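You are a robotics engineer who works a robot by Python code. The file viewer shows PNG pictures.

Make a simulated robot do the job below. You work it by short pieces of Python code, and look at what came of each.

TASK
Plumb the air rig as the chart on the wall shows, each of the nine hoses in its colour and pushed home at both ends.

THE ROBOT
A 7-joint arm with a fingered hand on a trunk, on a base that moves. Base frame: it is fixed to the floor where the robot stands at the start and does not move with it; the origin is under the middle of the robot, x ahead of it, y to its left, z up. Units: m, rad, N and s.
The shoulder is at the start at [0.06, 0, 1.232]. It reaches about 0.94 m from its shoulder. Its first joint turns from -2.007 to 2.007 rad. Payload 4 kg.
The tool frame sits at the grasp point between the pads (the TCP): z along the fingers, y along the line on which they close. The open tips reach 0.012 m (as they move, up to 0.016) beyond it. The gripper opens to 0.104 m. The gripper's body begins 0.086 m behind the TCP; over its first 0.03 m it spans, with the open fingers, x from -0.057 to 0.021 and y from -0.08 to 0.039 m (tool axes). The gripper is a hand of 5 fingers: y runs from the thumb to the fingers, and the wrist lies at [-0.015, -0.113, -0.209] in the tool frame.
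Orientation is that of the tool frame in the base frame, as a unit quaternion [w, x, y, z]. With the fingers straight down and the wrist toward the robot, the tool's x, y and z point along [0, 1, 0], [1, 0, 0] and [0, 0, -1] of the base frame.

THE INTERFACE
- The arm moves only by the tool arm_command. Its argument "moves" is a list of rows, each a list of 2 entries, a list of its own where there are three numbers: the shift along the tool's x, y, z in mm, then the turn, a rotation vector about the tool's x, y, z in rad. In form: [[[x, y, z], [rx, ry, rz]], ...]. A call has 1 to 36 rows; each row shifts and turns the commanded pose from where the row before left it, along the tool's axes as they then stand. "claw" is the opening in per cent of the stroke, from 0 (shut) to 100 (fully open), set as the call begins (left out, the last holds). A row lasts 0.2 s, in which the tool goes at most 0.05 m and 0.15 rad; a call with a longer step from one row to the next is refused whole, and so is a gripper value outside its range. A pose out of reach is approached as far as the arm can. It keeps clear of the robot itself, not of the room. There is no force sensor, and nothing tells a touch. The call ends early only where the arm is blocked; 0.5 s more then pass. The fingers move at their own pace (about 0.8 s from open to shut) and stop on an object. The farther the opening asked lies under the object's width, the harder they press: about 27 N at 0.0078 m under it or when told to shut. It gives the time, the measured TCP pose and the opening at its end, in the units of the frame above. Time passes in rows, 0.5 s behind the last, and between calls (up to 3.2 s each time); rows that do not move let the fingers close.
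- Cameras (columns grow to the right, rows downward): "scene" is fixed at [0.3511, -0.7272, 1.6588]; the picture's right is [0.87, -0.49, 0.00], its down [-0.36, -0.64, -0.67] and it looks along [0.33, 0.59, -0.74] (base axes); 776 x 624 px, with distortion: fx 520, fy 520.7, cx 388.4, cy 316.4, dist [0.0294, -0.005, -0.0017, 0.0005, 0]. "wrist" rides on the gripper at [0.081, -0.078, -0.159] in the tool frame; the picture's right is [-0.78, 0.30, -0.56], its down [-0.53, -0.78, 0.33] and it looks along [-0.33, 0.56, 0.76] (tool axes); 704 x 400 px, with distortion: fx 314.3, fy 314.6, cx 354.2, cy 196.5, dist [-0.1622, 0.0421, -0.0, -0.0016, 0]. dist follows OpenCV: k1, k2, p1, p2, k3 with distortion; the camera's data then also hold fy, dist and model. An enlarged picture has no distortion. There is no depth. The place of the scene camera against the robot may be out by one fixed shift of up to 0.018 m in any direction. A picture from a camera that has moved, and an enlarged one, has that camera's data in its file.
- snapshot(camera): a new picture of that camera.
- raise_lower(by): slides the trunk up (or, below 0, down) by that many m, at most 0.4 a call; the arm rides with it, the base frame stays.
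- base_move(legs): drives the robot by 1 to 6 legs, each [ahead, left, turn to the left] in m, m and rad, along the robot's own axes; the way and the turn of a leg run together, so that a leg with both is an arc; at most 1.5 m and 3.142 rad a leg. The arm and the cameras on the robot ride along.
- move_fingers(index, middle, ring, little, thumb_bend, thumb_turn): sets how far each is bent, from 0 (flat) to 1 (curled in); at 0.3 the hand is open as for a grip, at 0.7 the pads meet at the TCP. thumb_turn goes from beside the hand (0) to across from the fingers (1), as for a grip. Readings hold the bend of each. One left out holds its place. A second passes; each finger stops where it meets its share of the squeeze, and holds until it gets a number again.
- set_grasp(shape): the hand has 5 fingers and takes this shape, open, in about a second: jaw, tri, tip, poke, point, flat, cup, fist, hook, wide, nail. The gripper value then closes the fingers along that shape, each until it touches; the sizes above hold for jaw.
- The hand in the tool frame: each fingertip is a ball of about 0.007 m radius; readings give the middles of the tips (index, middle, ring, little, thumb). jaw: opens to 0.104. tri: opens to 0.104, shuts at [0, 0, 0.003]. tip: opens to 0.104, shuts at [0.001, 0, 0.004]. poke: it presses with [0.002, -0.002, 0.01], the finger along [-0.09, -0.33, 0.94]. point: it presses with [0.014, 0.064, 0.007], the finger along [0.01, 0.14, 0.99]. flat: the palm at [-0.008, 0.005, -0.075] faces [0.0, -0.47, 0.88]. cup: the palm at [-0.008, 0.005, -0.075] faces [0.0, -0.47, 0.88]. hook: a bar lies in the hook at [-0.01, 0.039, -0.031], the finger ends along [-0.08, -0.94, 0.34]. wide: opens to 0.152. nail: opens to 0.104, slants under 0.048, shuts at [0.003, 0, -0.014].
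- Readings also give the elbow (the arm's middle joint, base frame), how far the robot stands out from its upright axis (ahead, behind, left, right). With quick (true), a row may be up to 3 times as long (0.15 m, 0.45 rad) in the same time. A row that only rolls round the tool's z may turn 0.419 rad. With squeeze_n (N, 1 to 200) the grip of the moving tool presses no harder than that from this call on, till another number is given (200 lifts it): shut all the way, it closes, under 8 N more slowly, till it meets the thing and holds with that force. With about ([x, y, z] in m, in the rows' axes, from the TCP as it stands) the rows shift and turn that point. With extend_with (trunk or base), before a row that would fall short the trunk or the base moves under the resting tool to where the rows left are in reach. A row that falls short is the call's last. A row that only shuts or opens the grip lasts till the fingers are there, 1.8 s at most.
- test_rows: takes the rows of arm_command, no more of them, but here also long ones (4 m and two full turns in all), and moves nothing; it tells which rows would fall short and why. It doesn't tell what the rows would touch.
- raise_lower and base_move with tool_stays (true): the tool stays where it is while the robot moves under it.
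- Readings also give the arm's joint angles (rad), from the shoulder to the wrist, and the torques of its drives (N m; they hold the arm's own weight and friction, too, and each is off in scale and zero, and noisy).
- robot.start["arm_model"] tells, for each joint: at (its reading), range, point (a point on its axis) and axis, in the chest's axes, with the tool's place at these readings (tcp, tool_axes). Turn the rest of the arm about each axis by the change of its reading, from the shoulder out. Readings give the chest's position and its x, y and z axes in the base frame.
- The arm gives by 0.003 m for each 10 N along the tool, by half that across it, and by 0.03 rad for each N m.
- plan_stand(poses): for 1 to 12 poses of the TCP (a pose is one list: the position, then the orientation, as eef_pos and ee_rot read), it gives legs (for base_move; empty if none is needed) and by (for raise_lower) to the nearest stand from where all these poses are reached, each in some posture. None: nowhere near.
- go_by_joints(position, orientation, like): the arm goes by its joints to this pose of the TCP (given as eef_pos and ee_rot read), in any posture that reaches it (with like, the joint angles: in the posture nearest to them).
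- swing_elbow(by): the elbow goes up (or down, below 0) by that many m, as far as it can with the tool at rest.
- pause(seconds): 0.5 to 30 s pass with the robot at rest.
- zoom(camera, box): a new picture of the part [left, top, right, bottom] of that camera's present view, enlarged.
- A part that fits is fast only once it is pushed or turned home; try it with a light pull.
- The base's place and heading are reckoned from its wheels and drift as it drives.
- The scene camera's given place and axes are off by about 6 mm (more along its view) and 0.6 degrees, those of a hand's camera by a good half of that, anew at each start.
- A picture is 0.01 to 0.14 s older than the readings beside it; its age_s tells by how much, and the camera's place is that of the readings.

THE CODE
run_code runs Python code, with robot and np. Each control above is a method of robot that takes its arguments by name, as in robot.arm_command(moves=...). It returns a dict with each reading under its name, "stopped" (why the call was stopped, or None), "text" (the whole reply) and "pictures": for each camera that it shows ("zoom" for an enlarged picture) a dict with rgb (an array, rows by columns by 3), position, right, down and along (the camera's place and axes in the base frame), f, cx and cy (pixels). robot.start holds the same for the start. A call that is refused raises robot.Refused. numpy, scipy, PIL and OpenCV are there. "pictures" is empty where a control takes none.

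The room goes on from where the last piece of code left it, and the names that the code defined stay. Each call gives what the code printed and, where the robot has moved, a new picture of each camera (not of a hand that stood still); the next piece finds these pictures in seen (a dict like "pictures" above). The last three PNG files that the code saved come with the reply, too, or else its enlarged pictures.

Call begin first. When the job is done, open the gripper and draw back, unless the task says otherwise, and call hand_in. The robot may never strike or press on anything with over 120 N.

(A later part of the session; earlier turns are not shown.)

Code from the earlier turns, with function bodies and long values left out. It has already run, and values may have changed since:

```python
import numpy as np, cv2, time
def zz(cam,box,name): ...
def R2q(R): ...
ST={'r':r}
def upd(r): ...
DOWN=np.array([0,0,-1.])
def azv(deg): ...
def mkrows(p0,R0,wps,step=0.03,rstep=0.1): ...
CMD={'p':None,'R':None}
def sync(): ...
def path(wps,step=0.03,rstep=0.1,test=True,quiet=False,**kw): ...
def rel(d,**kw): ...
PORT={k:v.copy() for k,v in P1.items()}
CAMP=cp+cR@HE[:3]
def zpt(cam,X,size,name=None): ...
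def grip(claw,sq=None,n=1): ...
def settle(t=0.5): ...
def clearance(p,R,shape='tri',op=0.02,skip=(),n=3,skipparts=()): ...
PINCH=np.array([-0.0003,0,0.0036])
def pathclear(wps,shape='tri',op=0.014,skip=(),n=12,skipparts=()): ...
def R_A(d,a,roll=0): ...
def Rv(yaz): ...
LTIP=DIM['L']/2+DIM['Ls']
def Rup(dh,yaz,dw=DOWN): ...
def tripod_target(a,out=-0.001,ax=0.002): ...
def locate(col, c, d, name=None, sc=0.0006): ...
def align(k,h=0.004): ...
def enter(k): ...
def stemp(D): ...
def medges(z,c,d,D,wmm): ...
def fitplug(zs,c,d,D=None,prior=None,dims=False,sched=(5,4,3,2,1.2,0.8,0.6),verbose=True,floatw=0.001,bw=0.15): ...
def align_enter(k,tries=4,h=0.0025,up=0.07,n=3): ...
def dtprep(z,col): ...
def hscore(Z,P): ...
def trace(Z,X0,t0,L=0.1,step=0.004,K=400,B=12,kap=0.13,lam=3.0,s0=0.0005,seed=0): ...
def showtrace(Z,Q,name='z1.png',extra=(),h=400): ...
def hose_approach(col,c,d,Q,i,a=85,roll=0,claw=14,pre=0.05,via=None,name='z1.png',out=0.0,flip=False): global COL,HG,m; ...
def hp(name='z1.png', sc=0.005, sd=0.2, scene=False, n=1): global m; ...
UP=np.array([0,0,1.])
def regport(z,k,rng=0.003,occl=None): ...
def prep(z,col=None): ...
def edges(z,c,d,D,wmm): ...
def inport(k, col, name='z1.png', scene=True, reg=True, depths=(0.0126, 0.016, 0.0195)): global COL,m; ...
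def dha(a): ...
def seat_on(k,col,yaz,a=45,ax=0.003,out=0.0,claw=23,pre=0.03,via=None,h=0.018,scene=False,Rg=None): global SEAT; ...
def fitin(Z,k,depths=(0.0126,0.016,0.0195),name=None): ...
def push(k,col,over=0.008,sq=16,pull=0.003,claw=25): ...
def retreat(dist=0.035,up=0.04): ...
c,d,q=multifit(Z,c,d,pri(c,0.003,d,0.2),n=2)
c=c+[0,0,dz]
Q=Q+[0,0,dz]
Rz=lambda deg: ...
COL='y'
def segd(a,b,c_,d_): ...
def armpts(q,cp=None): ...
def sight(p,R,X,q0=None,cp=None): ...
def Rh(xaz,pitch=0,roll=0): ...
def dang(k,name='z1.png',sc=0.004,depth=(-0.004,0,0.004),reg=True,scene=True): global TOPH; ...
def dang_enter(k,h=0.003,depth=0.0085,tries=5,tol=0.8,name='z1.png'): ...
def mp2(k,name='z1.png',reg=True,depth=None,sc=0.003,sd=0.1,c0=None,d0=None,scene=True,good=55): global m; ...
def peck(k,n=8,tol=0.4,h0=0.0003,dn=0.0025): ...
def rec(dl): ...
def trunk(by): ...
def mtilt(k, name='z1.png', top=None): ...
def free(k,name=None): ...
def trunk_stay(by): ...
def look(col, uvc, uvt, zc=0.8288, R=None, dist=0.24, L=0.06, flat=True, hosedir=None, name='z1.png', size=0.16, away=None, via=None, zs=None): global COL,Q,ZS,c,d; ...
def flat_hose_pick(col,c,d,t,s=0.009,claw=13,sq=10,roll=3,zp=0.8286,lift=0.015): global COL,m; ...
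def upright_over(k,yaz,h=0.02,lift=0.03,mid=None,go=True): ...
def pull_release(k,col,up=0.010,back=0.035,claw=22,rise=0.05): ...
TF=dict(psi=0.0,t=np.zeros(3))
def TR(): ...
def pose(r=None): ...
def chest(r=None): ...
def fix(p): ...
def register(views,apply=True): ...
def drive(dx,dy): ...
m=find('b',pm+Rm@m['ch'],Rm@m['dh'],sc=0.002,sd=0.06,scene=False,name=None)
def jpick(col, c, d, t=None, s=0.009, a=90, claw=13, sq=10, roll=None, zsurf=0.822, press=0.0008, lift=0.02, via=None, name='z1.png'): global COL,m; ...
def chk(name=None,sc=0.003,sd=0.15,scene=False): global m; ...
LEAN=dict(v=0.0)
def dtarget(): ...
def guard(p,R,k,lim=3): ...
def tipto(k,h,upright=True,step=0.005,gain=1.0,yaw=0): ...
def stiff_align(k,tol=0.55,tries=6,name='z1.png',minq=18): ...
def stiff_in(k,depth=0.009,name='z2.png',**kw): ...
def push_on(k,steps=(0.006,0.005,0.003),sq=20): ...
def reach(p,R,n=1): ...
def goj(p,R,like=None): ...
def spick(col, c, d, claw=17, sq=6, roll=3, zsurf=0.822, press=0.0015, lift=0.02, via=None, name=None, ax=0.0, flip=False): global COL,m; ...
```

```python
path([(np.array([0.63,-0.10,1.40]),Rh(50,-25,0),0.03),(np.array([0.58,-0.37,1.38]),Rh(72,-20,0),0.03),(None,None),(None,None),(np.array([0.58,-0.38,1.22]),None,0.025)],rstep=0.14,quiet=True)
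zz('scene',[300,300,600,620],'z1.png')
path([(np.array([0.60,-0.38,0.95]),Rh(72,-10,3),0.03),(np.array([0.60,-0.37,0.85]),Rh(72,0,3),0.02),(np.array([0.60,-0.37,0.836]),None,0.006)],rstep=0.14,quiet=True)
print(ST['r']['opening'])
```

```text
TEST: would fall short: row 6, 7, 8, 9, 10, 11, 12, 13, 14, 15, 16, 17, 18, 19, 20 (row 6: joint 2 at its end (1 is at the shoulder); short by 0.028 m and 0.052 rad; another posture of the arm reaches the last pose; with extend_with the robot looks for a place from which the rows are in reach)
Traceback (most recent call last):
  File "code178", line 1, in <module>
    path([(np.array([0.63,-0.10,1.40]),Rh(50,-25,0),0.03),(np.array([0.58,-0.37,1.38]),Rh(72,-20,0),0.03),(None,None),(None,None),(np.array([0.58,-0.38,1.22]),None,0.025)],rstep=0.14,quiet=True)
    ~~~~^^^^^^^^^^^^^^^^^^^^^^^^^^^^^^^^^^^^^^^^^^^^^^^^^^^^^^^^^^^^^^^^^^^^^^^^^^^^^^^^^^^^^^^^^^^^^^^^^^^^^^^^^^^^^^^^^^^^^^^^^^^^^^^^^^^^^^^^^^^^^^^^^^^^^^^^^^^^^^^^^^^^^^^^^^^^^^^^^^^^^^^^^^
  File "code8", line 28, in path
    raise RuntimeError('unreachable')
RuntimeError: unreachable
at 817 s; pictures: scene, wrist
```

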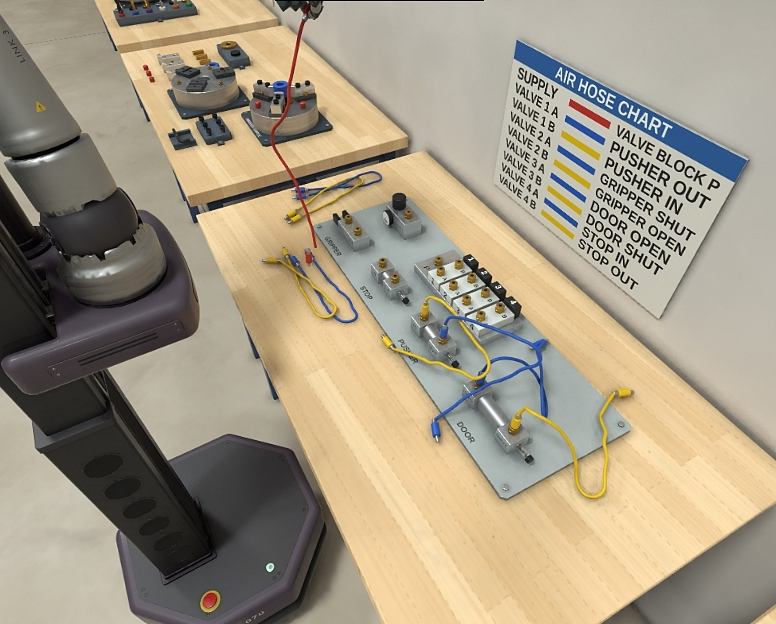

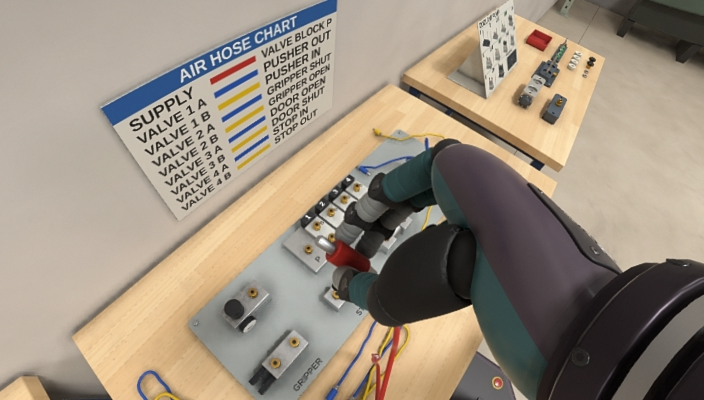

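```python
trunk_stay(min(0.17,ST['r']['trunk travel left (down, up)'][1]-0.005))
def trows(wps,step=0.03,rstep=0.14):
    rows,_,_=mkrows(CMD['p'],CMD['R'],wps,step,rstep);t=robot.test_rows(moves=rows[:36])['text'].split('\n')[0];return len(rows),t
wps=[(np.array([0.66,-0.10,1.37]),Rh(45,-10,0),0.03),(np.array([0.60,-0.37,1.35]),Rh(72,-5,0),0.03),(None,None),(None,None),(np.array([0.60,-0.38,1.20]),None,0.025)]
print(trows(wps))
path(wps,rstep=0.14,quiet=True)
zz('scene',[300,300,600,620],'z1.png');print(ST['r']['opening'])
```

```text
(29, 'every row is in reach')
at [ 0.5975 -0.3772  1.2026] err mm [-2.5  2.8  2.6] rad [-0.001  0.003  0.   ] open 0.0002
0.0002
at 830 s; pictures: scene, wrist, z1.png
```

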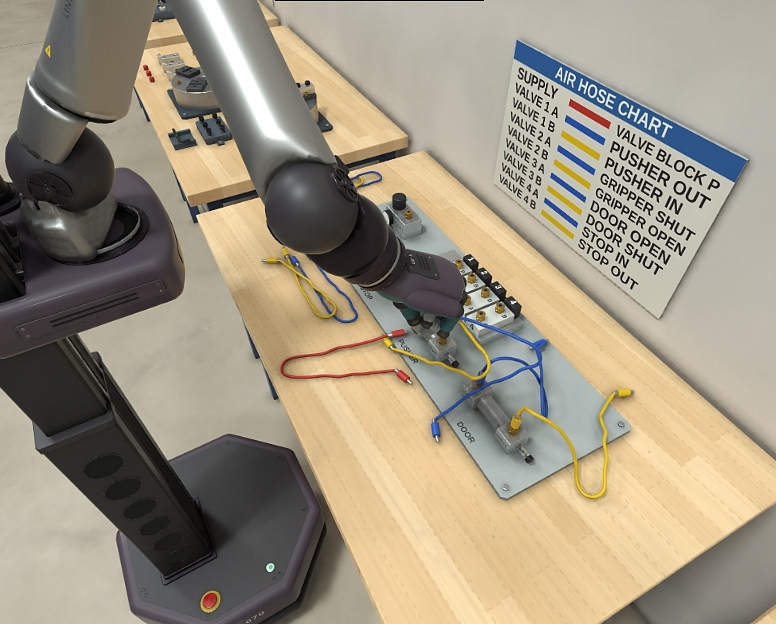

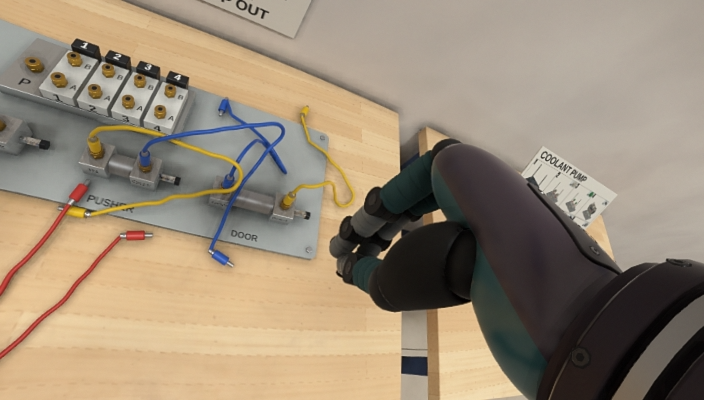

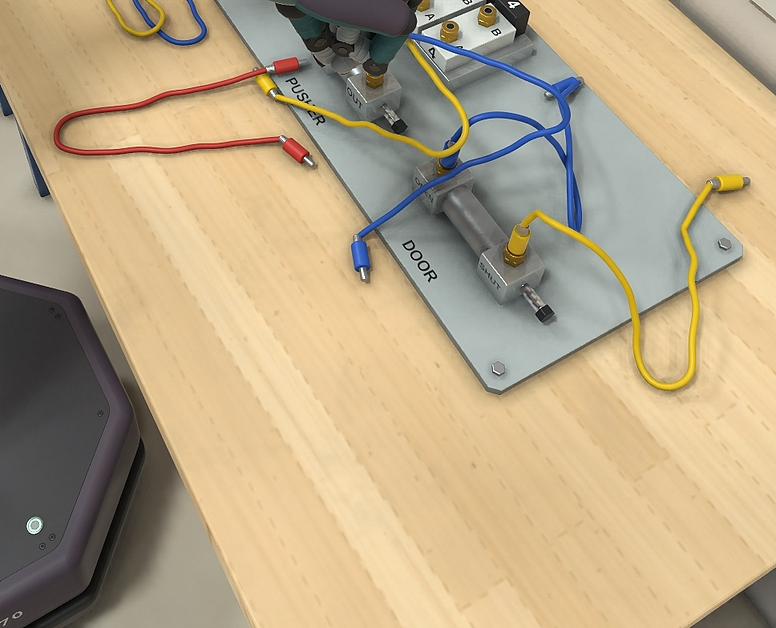

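```python
path([(np.array([0.66,-0.15,1.12]),Rv(0))],step=0.04,rstep=0.14,claw=20,quiet=True)
trunk_stay(-0.15);print(chest()[0],ST['r']['joint angles'])
path([(np.array([0.70,-0.22,1.08]),Rv(0))],step=0.04,quiet=True);settle()
zz('scene',[240,220,440,400],'z1.png')
look('b',(310,256),(306,249),name='z2.png',via=[(np.array([0.66,0.05,1.05]),Rv(0))])
```

```text
[ 0.2288 -0.0008  1.1594] [-0.4, 0.028, -0.983, 2.091, 0.682, 0.578, -1.066]
 clear [(147.7, 'idip', 'PIhose', 0.42), (54.0, 'ttip', 'table', 1.0)]
c [0.6714 0.2367 0.8287] az 93 pitch 0 inl [93, 118] hose az 93 z [6.2 5.4 4.5 3.7 3.1 2.7 2.6 2.5] score [0.9 0.9 0.9 0.9 0.9 0.9 0.9 0.9]
at 842 s; pictures: scene, wrist, z1.png, z2.png
```

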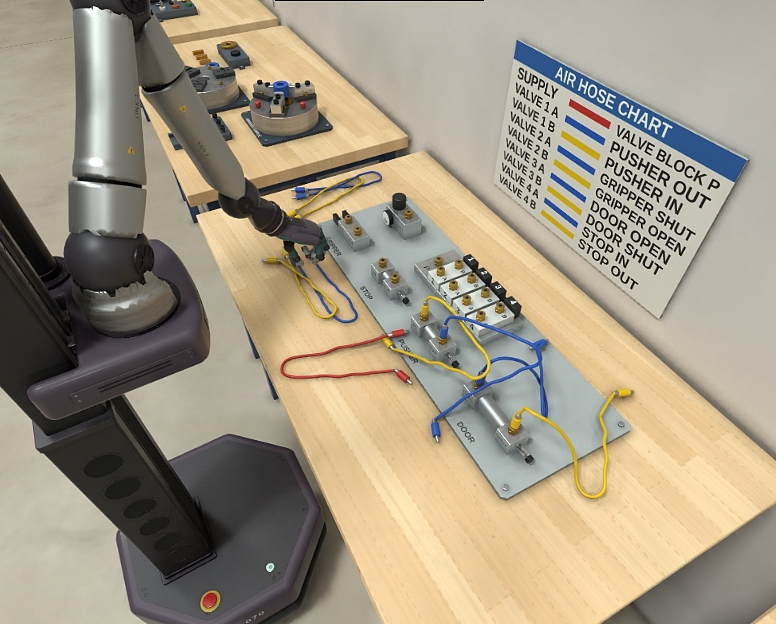

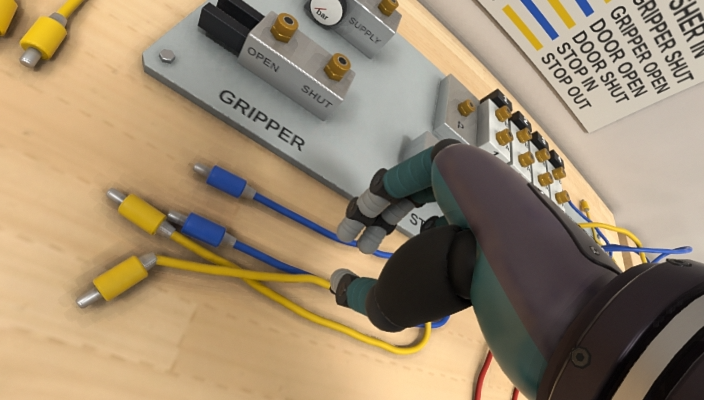

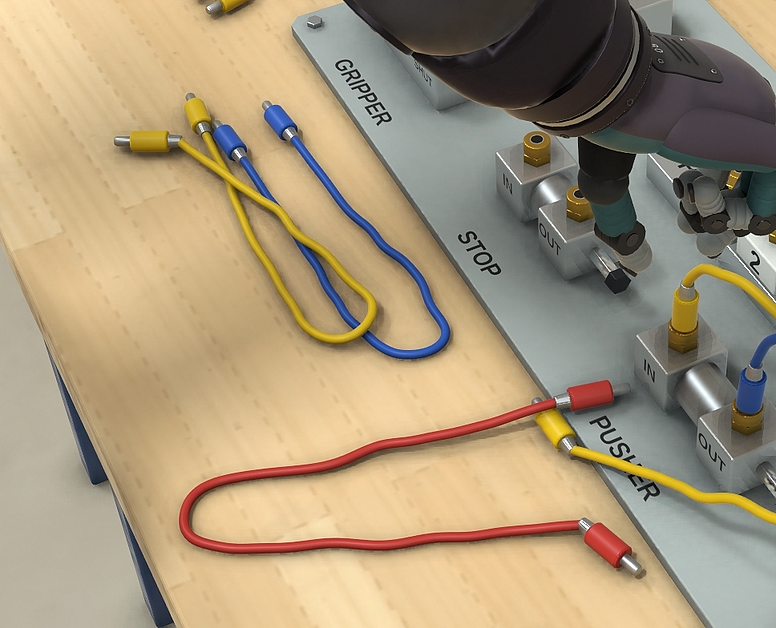

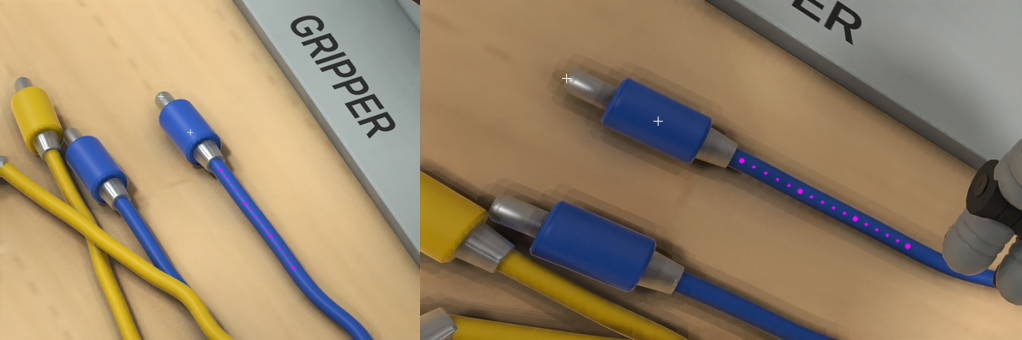

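```python
trunk_stay(0.06)
jpick('b',c,d,a=90,s=0.008,press=0.0015)
def scan_direct(k,yazs,dh=None,ch=None,H=0.0126,lean=0.04):
    dh=m['dh'] if dh is None else dh;ch=m['ch'] if ch is None else ch
    for yaz in yazs:
        R=Rup(dh,yaz);u=R@CAMP;u[2]=0;u/=np.linalg.norm(u);R=Rup(dh,yaz,DOWN+lean*u)
        p=PORT[k]+UP*H-R@ch;print(yaz,clearance(p,R,op=0.003,n=2,skip=(k,)),sight(p,R,PORT[k]+UP*0.008))
scan_direct('4A',range(-25,21,5))
```

```text
clear [(38.2, 'itip', 'table', 1.0), (10.2, 'itip', 'table', 1.0), (-1.8, 'itip', 'table', 1.0)]
  t=845.6 locate score 1.00 inl [111] shift [-1.2  0.6 -0.8] hand [32.1  1.7 16.6] a=90.7 dy=-0.00
  t=849.7 score 0.95 inl [104] c [0.6661 0.2366 0.842 ] az 97 pitch -3 | hand [29.8 -3.   8.9] a=87.3 dy=-0.07
  z at grip 0.8335 (aim 0.8320) top [ 7.7 -1.5  7.8] [[8.5, 7.1, 4.0], [-8.7, 6.2, 5.1], [0.5, -9.6, 4.5]]
-25 [(-18.0, 'cam', 'vbase'), (-4.6, 'cam', 'valves')] (17, 'ttip', 0.74)
-20 [(-18.0, 'cam', 'vbase'), (-5.3, 'cam', 'valves')] (17, 'ttip', 0.71)
-15 [(-14.8, 'cam', 'vbase'), (-2.4, 'cam', 'valves')] (16, 'ttip', 0.67)
-10 [(0.5, 'cam', 'vbase'), (4.3, 'cam', 'stop')] (16, 'ttip', 0.63)
-5 [(-12.1, 'cam', 'stop'), (-2.9, 'cam', 'SO')] (15, 'ttip', 0.58)
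0 [(-24.0, 'cam', 'stop'), (-16.5, 'cam', 'stoprod')] (15, 'ttip', 0.52)
5 [(-21.6, 'cam', 'stop'), (-21.5, 'cam', 'stoprod')] (14, 'ttip', 0.46)
10 [(-14.9, 'cam', 'stoprod'), (-12.4, 'cam', 'stop')] (14, 'ttip', 0.39)
15 [(-1.5, 'cam', 'stoprod'), (0.8, 'cam', 'stop')] (13, 'ttip', 0.35)
20 [(4.5, 'cam', 'panel'), (5.1, 'ring', 'PIhose')] (13, 'ttip', 0.67)
at 850 s; pictures: scene, wrist, z1.png
```

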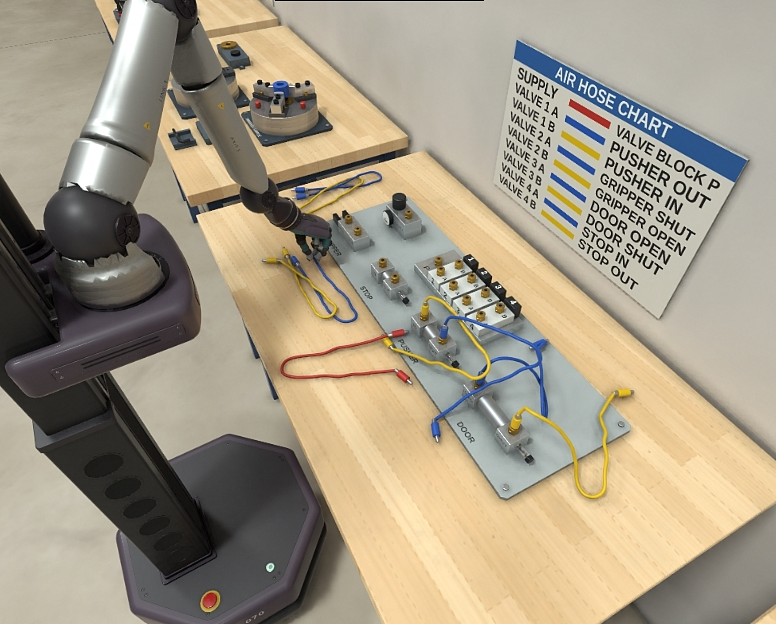

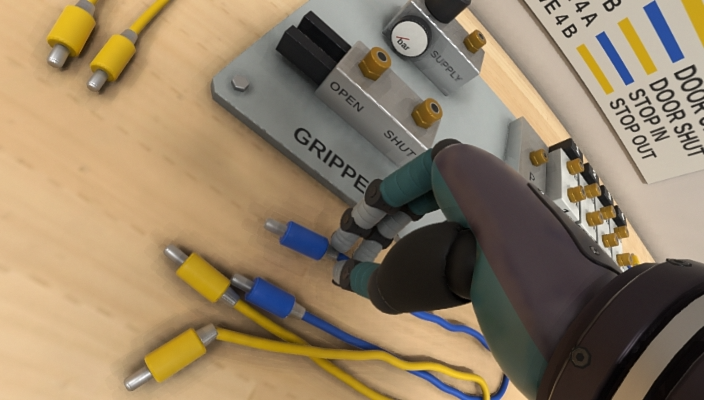

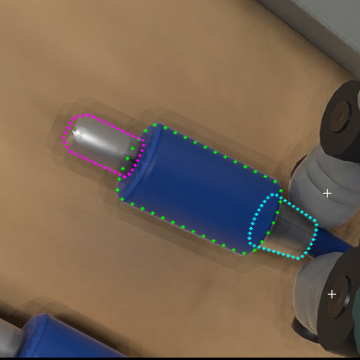

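```python
def upright_over(k,yaz,h=0.02,lift=0.03,mid=None,go=True,lim=6):
    R0=Rup(m['dh'],yaz);u=R0@CAMP;u[2]=0;u/=np.linalg.norm(u);Ri=Rup(m['dh'],yaz,DOWN+LEAN['v']*u)
    b=np.clip(CMD['p']-m['pt'],-0.006,0.006);pi_=PORT[k]+UP*h-(Ri@m['dh'])*LTIP-Ri@m['ch']
    print(' entry clear',clearance(pi_-UP*(h+0.006),Ri,op=0.003,skip=(k,)),'sight',sight(pi_,Ri,PORT[k]+UP*0.008))
    wps=(mid or [])+[(pi_+b+UP*lift,Ri),(pi_+b,Ri,0.01)];pc=pathclear(wps,op=0.003);print(' clear',pc)
    if go:
        if min(x[0] for x in pc if not x[2].endswith('hose'))<lim: raise RuntimeError('path not clear')
        path(wps,step=0.02,rstep=0.1,quiet=True);settle()
LEAN['v']=0.05
dh=m['dh']
mid=[(CMD['p']+[0.01,-0.01,0.08],Rh(93,25,0)),(np.array([0.73,0.10,1.02]),Rup(dh,15))]
path(mid,step=0.02,rstep=0.1,quiet=True);settle();chk('z2.png')
upright_over('SO',15,h=0.022);mp2('SO','z1.png',sc=0.004,sd=0.15);print(m['dh'])
```

```text
t=855.4 score 1.00 inl [112] c [0.7303 0.0919 0.9898] az 160 pitch -89 | hand [30.  -2.9  8.8] a=88.0 dy=-0.08
    top [ 7.9 -1.   8.1] [[10.8, 6.8, 3.2], [-9.0, 4.9, 5.1], [0.5, -9.6, 4.5]]
 entry clear [(10.0, 'cam', 'table'), (32.3, 'cam', 'panel'), (37.8, 'imcp', 'SI')] sight (41, 'ttip', 0.59)
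 clear [(67.6, 'cam', 'table', 1.0), (37.6, 'cam', 'table', 1.0)]
  t=858.1 inl [83, 106] reg 4.8 [0.  0.5 0.9] hand [30.7 -3.5  7.9] TIP [-0.4  0.1 23. ] tilt [-1.6  1.7] open 0.0001
[ 0.9957 -0.0833  0.0394]
at 858 s; pictures: scene, wrist, z2.png, z1.png
```

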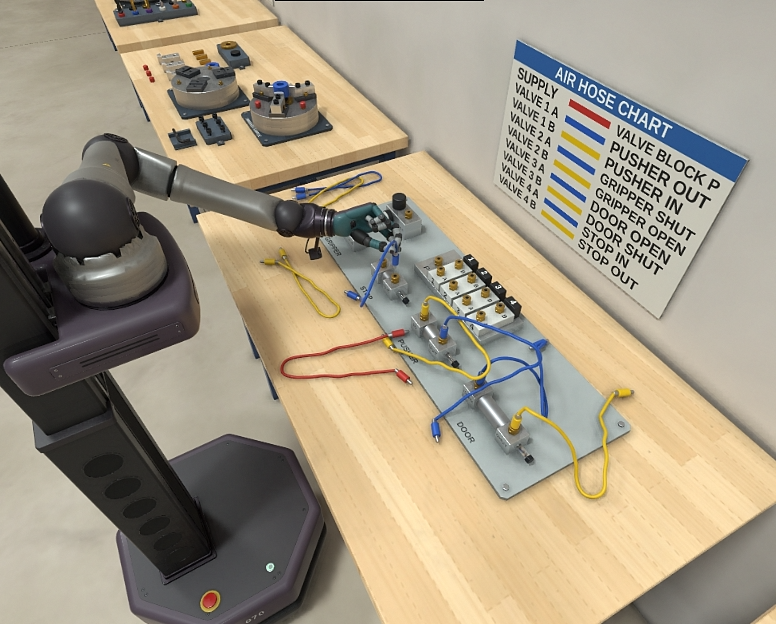

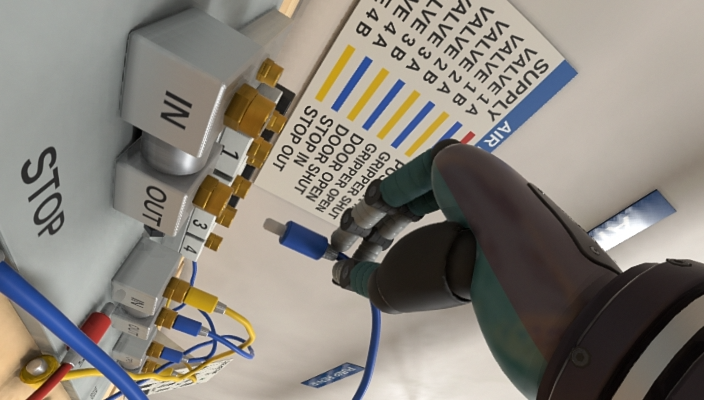

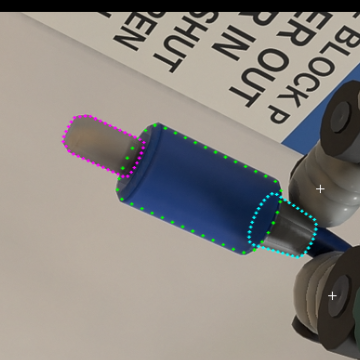

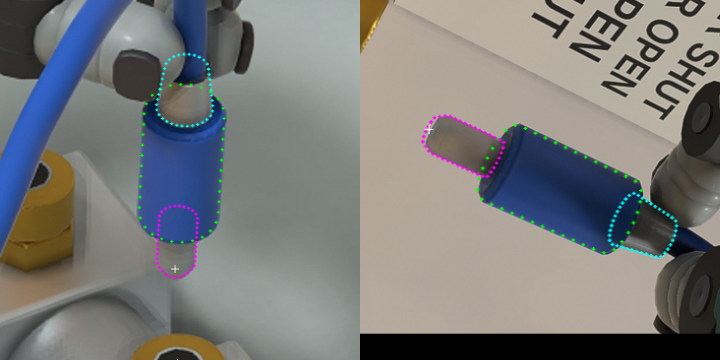

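```python
if stiff_align('SO'): stiff_in('SO',depth=0.0075)
print(clearance(m['pt'],m['Rt'],op=0.003))
```

```text
t=859.7 inl [100, 106] reg 4.3 [0.3 0.4 0. ] hand [30.8 -3.6  7.3] TIP [-0.   0.3  4.6] tilt [-1.4  1.8] open 0.0001
  t=860.9 inl [101, 105] reg 4.4 [-0.1 -0.6 -1. ] hand [31.  -3.8  6.8] TIP [ 0.1 -0.5  1.7] tilt [-1.3  1.5] open 0.0001
at [0.789  0.021  0.9345] err mm [-0.3 -0.5  5.4] rad [-0.005 -0.001  0.007] open 0.0001
  t=863.0 inl [81, 88] reg 4.5 [0.3 1.  1.3] hand [29.8 -3.2  8.5] TIP [ 0.2  0.1 -4.5] tilt [-1.5  1.2] open 0.0001
[(10.6, 'cam', 'table'), (32.9, 'cam', 'panel'), (36.6, 'itip', 'SO')]
at 863 s; pictures: scene, wrist, z1.png, z2.png
```

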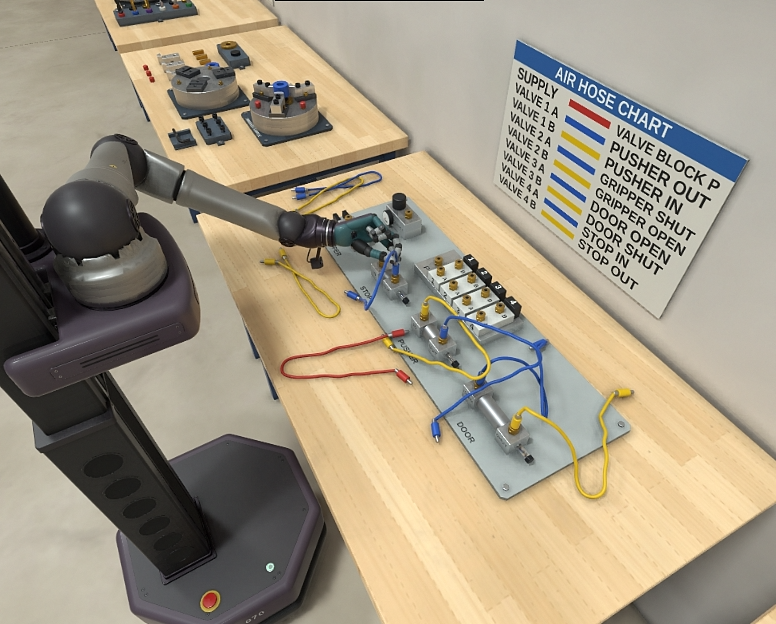

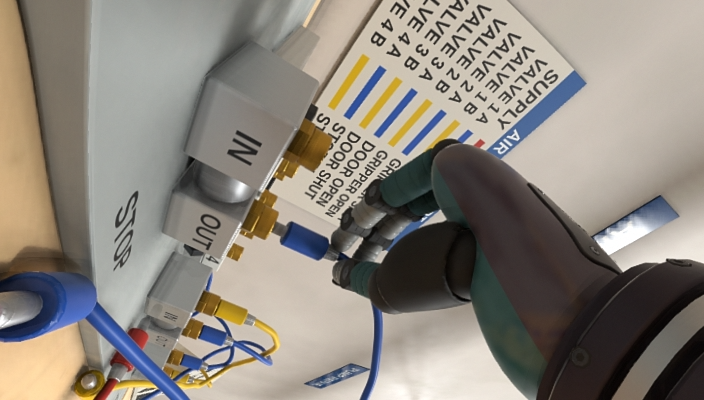

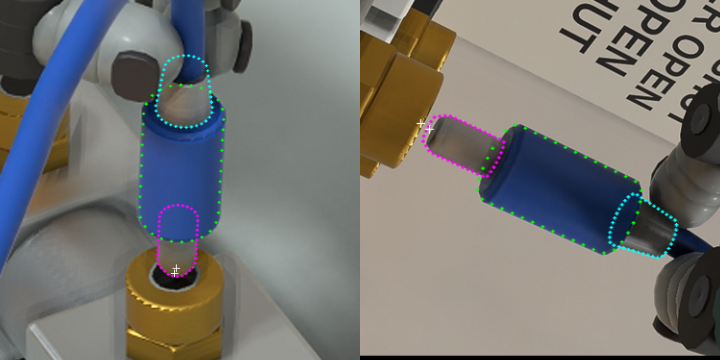

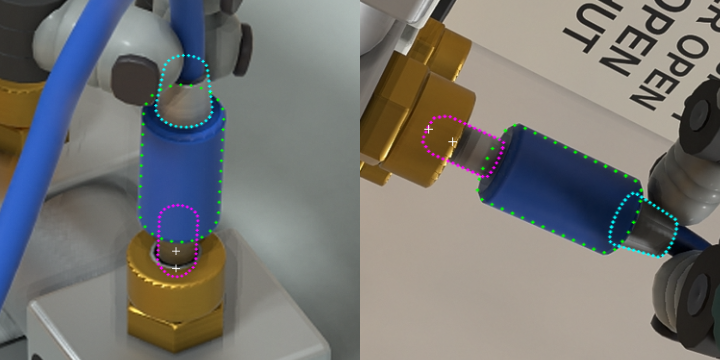

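```python
rel([0,0,-0.002],step=0.002,test=False,quiet=True);inport('SO','b',None,depths=(0.0195,))
rel([0,0,0.0025],test=False,quiet=True);grip(16);settle();inport('SO','b','z1.png',depths=(0.0195,0.022));
```

```text
at [0.7885 0.0222 0.9322] err mm [-0.8  0.7  5.1] rad [-0.005 -0.001  0.007] open 0.0001
  t=863.6 inl [86, 87] reg 4.7 [0.4 1.  1.1] hand [29.7 -3.4  8.2] H 19.1 tilt [-2.   1.4] open 0.0001
  t=866.2 inl [43, 57] reg 4.8 [ 0.2 -0.1 -0.6] hand [30.2 -6.5  7.2] H 19.0 tilt [1.8 3.2] open 0.0174
at 867 s; pictures: scene, wrist, z1.png
```

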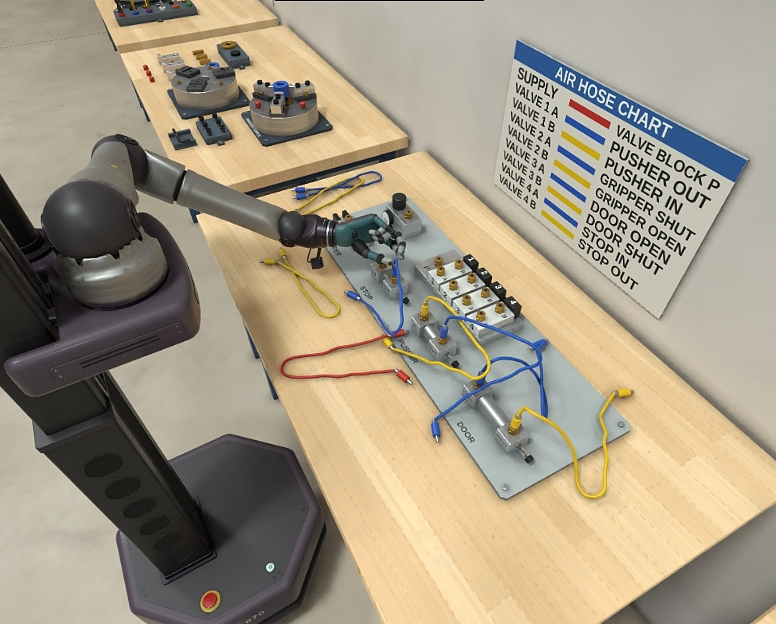

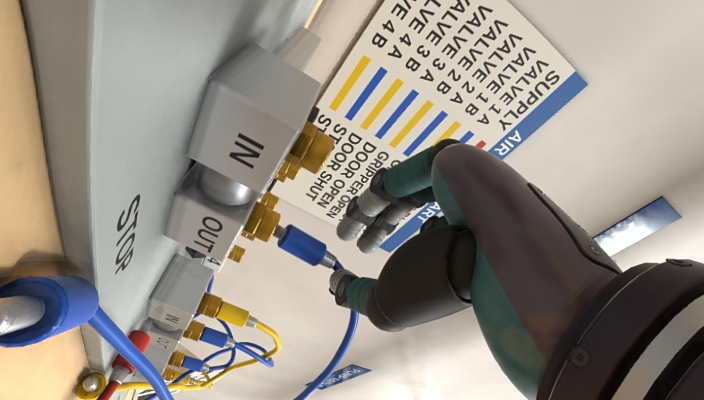

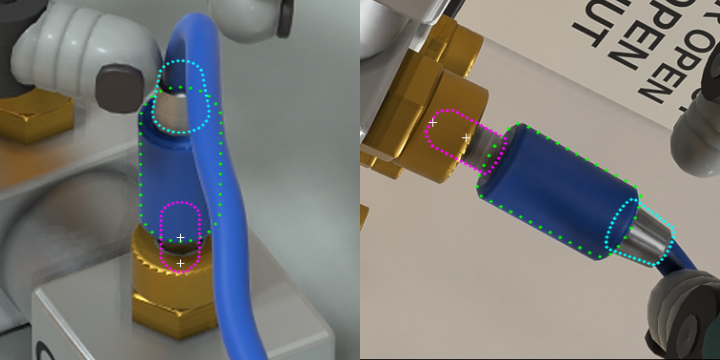

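```python
def regrip(k,col,yaz,a=52,s=0.0045,out=-0.0003,claw=16,pre=0.03,via=None,scene=True):
    global SEAT
    P=PORT[k];top=m['c']-m['d']*0.0222;h=m['h']/1000
    Rg=Rup(dha(a),yaz);tg=tripod_target(a,out,s)+[0,0.0007,0];pg=top-Rg@tg;nv=Rg@np.array([-np.cos(np.radians(a)),0,np.sin(np.radians(a))])
    wps=(via or [])+[(pg-nv*pre+UP*0.008,Rg),(pg-nv*0.014,Rg,0.012)];print(' clear',pathclear(wps+[(pg,Rg)],op=0.017,skip=(k,)))
    path(wps,claw=claw,rstep=0.14,quiet=True);settle()
    for i in range(4):
        inport(k,col,'z1.png',scene=scene,depths=(h,));e=(m['c']-m['d']*0.0222)-(m['pt']+m['Rt']@tg);print('   e',np.round(e*1000,1))
        if np.linalg.norm(e)<0.0008: break
        if np.linalg.norm(e)>(0.02 if i==0 else 0.006): raise RuntimeError('far off')
        rel(e,step=0.006,test=False,quiet=True);settle()
    SEAT=dict(ap=nv,nv=nv,p=CMD['p'].copy(),h=m['h'])
bz=CMD['R'][:,2].copy();bz[2]=0
regrip('SO','b',-20,via=[(CMD['p']-bz*0.025+UP*0.01,CMD['R'],0.012)])
```

```text
clear [(8.0, 'cam', 'table', 0.08), (24.9, 'cam', 'table', 0.08), (47.8, 'itip', 'stop', 1.0), (47.8, 'itip', 'stop', 0.08)]
  t=870.0 inl [65, 90] reg 4.1 [-0.6 -0.3  0.4] hand [13.9  0.8 29. ] H 18.9 tilt [2.7 4. ] open 0.0177
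   e [ -4.9 -12.5  -0.1]
  t=871.7 inl [70, 96] reg 4.2 [ 0.  -0.1  0.3] hand [22.6  1.2 19. ] H 18.9 tilt [2.7 4. ] open 0.0177
   e [-0.1 -0.3 -0.9]
  t=872.7 inl [69, 98] reg 4.4 [-0.6 -0.1 -0.3] hand [22.5  0.9 18. ] H 18.9 tilt [2.6 4. ] open 0.0177
   e [-0.   0.6 -0.2]
at 873 s; pictures: scene, wrist, z1.png
```

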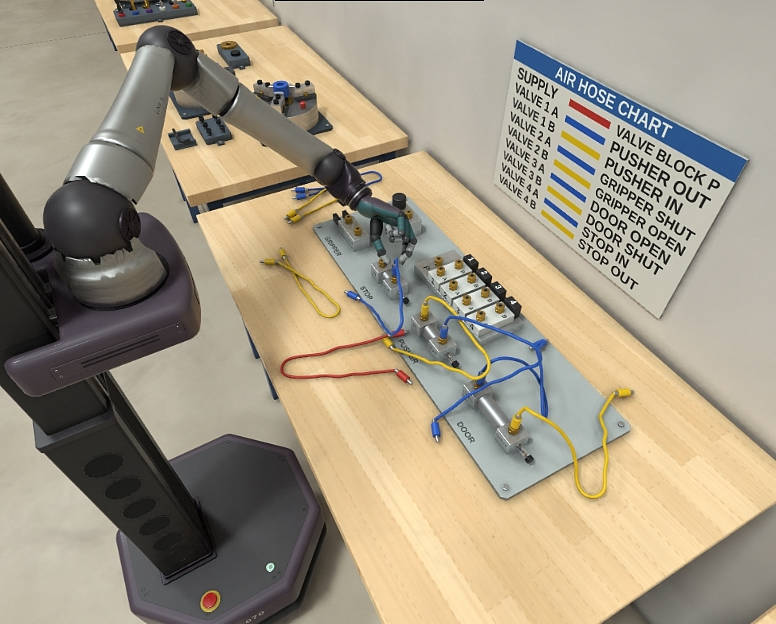

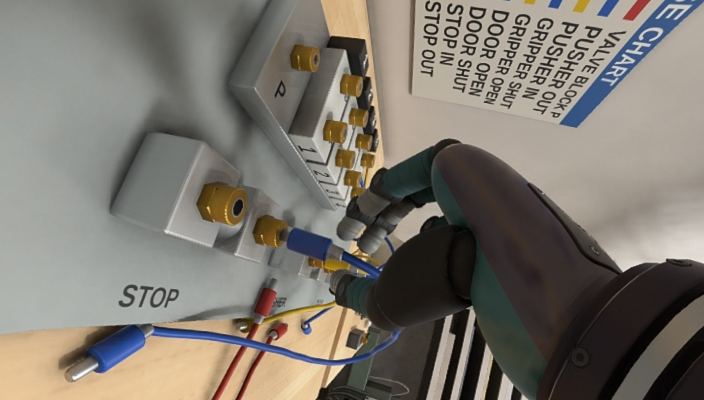

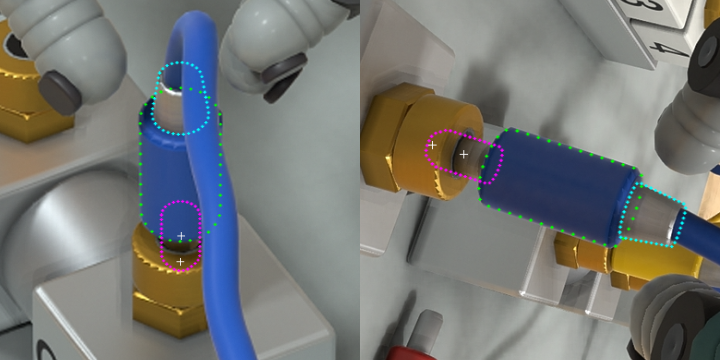

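```python
def ftips(): return np.round(np.array(ST['r']['fingertips'])[[0,1,4]]*1000,1).tolist()
def seatinfo(): print('    a=%.0f dy=%.2f top'%(np.degrees(np.arctan2(m['dh'][0],m['dh'][2])),m['dh'][1]),np.round((m['ch']-m['dh']*0.0222)*1000,1),ftips())
grip(0,sq=10);inport('SO','b',None,depths=(0.019,));seatinfo()
rel(UP*0.012,step=0.003,test=False,quiet=True);settle();mp2('SO','z1.png',sc=0.003,sd=0.15);seatinfo()
settle(3);mp2('SO','z2.png',sc=0.003,sd=0.1);seatinfo()
```

```text
t=873.9 inl [86, 65] reg 4.3 [-0.8 -0.1 -0.4] hand [22.6  1.2 18.4] H 18.8 tilt [2.7 4.5] open 0.0
    a=57 dy=0.02 top [3.9 0.8 6.4] [[9.3, 10.1, 2.9], [-8.0, 6.0, 5.0], [0.5, -9.6, 4.1]]
  t=876.8 inl [74, 93] reg 5.0 [0.6 0.2 0. ] hand [23.2  6.2 19.4] TIP [10.7 -2.   6. ] tilt [15.7  5.6] open 0.0
    a=63 dy=0.23 top [3.9 1.2 9.6] [[8.6, 6.4, 3.2], [-7.8, 5.5, 4.7], [0.8, -7.1, 4.1]]
  t=881.1 inl [56, 83] reg 4.9 [0.7 0.2 0. ] hand [22.3  8.4 21.9] TIP [13.3 -4.   5.7] tilt [18.8  8.3] open 0.0
    a=67 dy=0.26 top [ 2.5  2.6 13.6] [[8.1, 7.2, 4.2], [-7.0, 5.1, 5.9], [0.8, -7.1, 4.1]]
at 881 s; pictures: scene, wrist, z1.png, z2.png
```

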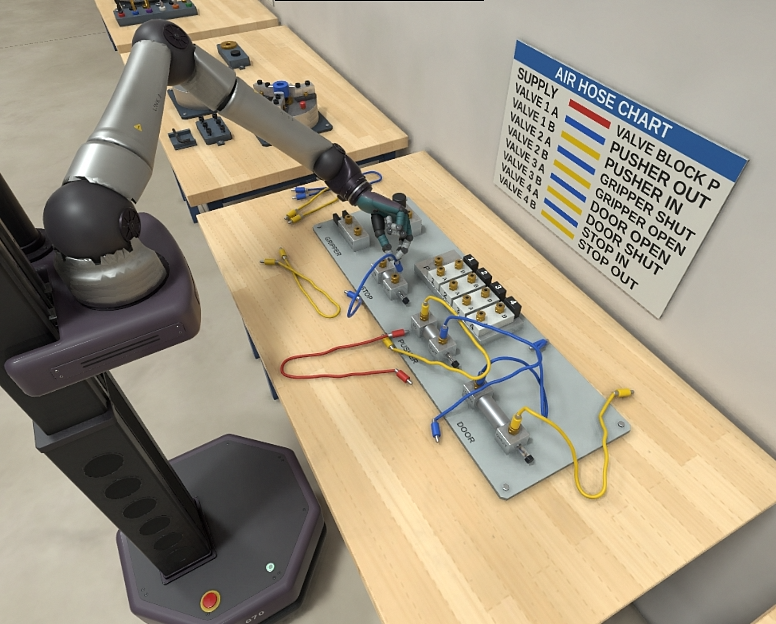

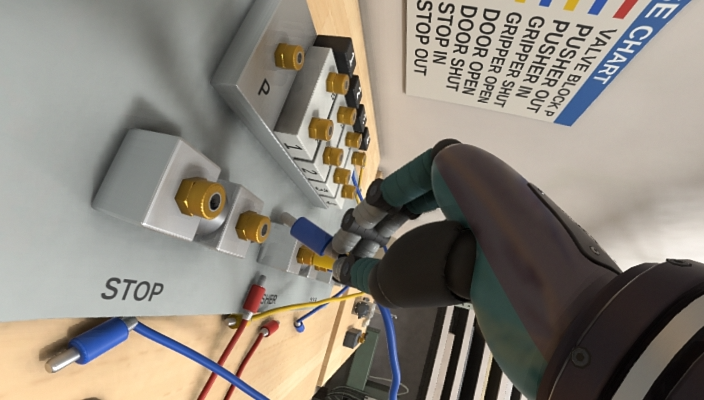

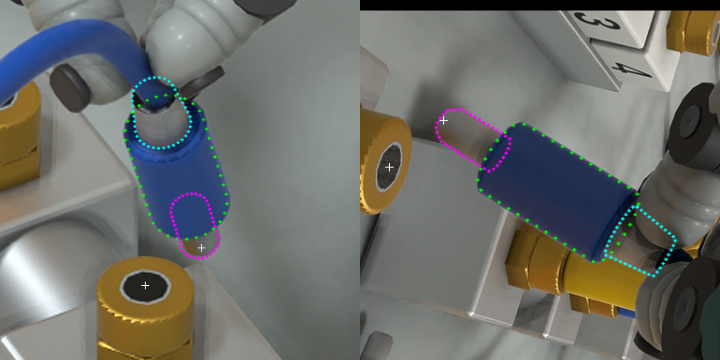

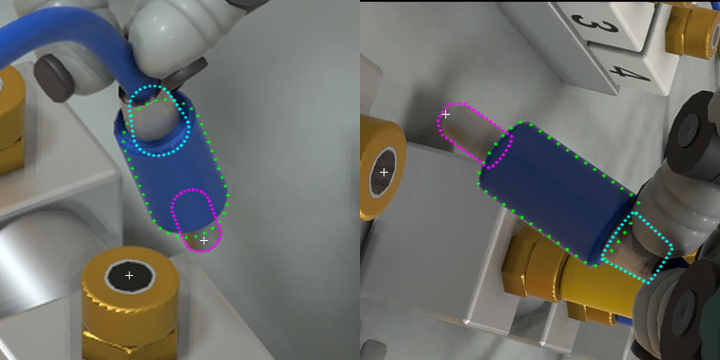

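```python
dtar=azv(55)*np.cos(0.3)+DOWN*np.sin(0.3)
def R_lay(dh,dw):
    # hand attitude that points the held plug along dw, with the hand above it
    dh=dh/np.linalg.norm(dh);h=np.array([0,0,1.])-dh*dh[2];h/=np.linalg.norm(h);A=np.array([dh,h,np.cross(dh,h)]).T
    hw=DOWN-dw*(DOWN@dw);hw/=np.linalg.norm(hw);return np.array([dw,hw,np.cross(dw,hw)]).T@A.T
R=R_lay(m['dh'],dtar);ct=np.array([0.862,0.152,0.846]);p=ct-R@m['ch']
wps=[(CMD['p']+[0.005,0.01,0.02],CMD['R']),(np.array([0.835,0.105,0.93]),R),(p+UP*0.015,R,0.012),(p,R,0.006)]
print(pathclear(wps,op=0.003),clearance(p,R,op=0.016))
path(wps,step=0.015,rstep=0.12,quiet=True);zpt('wrist',ct,0.2,'z1.png');
```

```text
[(44.5, 'itip', 'SO', 0.08), (46.7, 'ttip', 'SI', 0.75), (38.9, 'ttip', 'panel', 1.0), (23.9, 'ttip', 'panel', 1.0)] [(23.7, 'ttip', 'panel'), (24.4, 'mtip', 'panel'), (25.8, 'itip', 'panel')]
at 886 s; pictures: scene, wrist, z1.png
```

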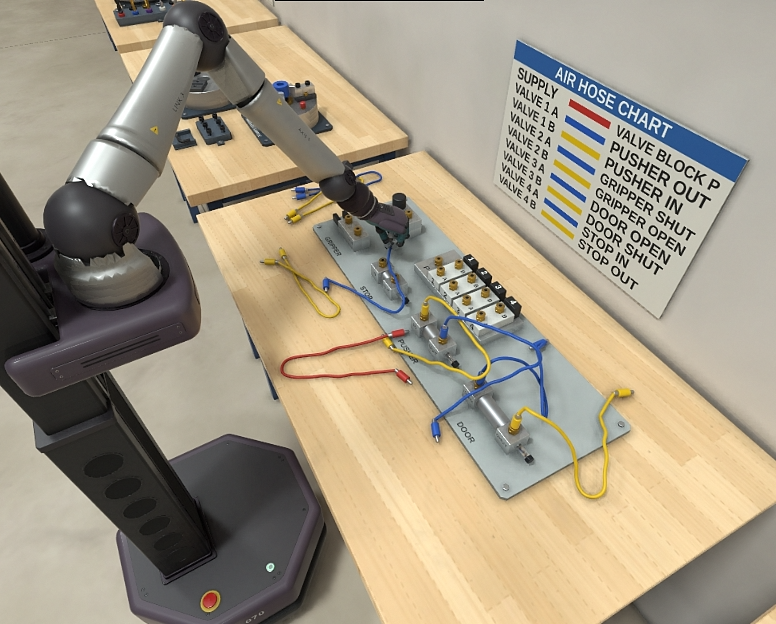

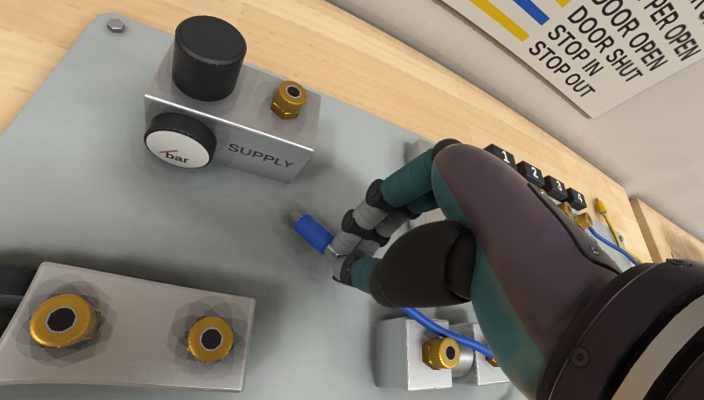

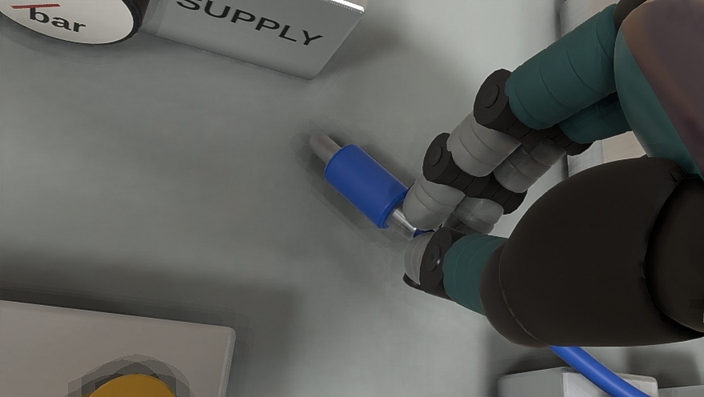

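```python
rel([0,0,-0.004],test=False,quiet=True);grip(18)
path([(CMD['p']+[0,0.0,0.05],None,0.015),(np.array([0.80,0.27,1.03]),Rv(-20),0.03)],rstep=0.14,quiet=True);settle()
zz('scene',[310,200,470,330],'z1.png');
```

```text
at [0.7998 0.2681 1.0347] err mm [-0.2 -1.9  4.7] rad [0.    0.    0.005] open 0.0192
at 891 s; pictures: scene, wrist, z1.png
```

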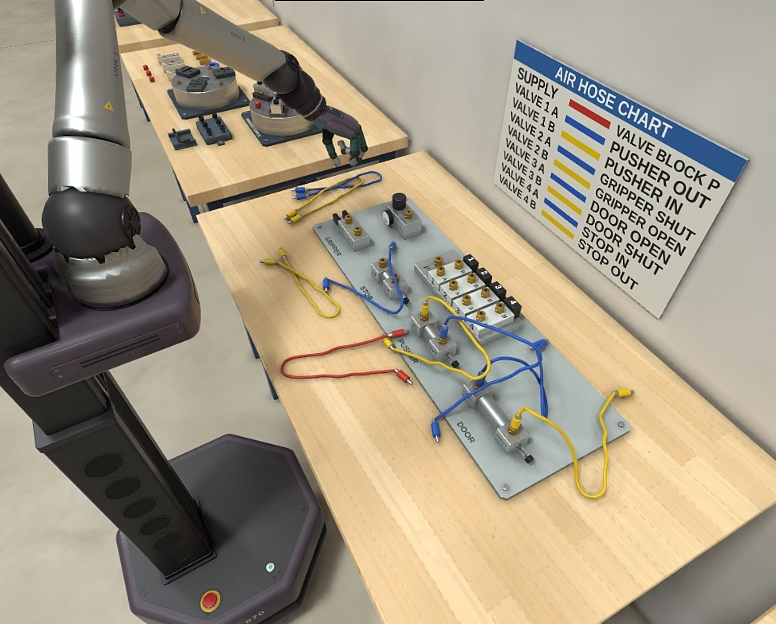

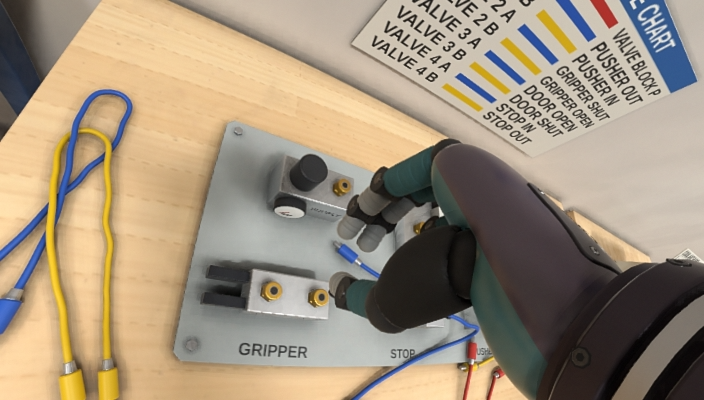

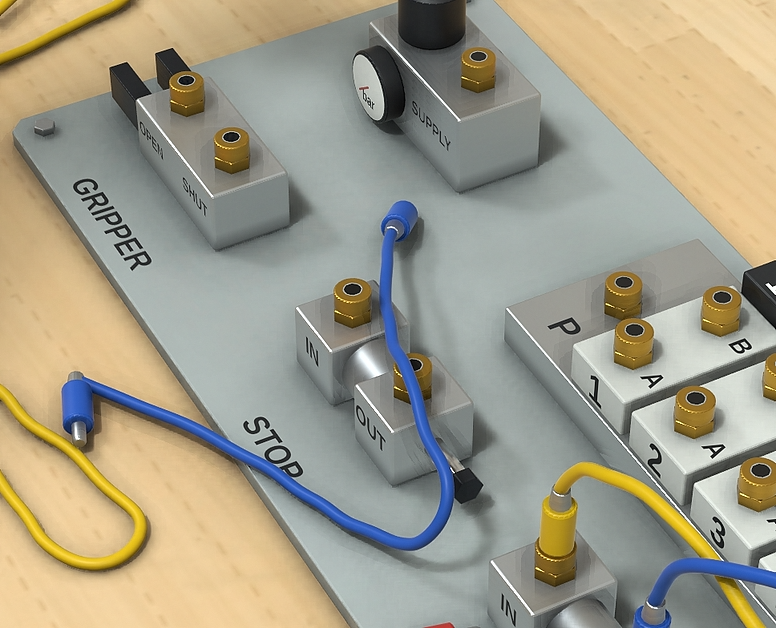

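```python
look('b',(392.5,245.3),(393.8,240),zc=0.843,flat=False,R=Rh(60,20,0),L=0.07,name='z2.png')
print(np.round(Q,4))
```

```text
clear [(36.8, 'mtip', 'SI', 1.0)]
at [0.804  0.1148 0.9247] err mm [-0.7 -2.9  5.6] rad [-0.001  0.001  0.   ] open 0.0166
c [0.8586 0.1504 0.8424] az 49 pitch -21 inl [84, 105] hose az 57 z [29.7 32.5 35.2 38.  40.6 42.8 44.8 46.4 48.1 49.5] score [1. 1. 1. 1. 1. 1. 1. 1. 1. 1.]
[[0.8433 0.1329 0.8517]
 [0.8411 0.1299 0.8531]
 [0.839  0.1269 0.8545]
 [0.8369 0.1238 0.8559]
 [0.8348 0.1207 0.8572]
 [0.8327 0.1175 0.8586]
 [0.8308 0.1143 0.86  ]
 [0.8289 0.111  0.8613]
 [0.827  0.1077 0.8626]
 [0.8251 0.1044 0.8638]
 [0.8231 0.1011 0.8648]
 [0.8211 0.0978 0.8658]
 [0.8191 0.0945 0.8668]
 [0.817  0.0912 0.8676]
 [0.8149 0.0879 0.8684]
 [0.8128 0.0845 0.8693]
 [0.8108 0.0811 0.8701]
 [0.8088 0.0777 0.8708]
 [0.8069 0.0743 0.8715]]
at 893 s; pictures: scene, wrist, z2.png
```

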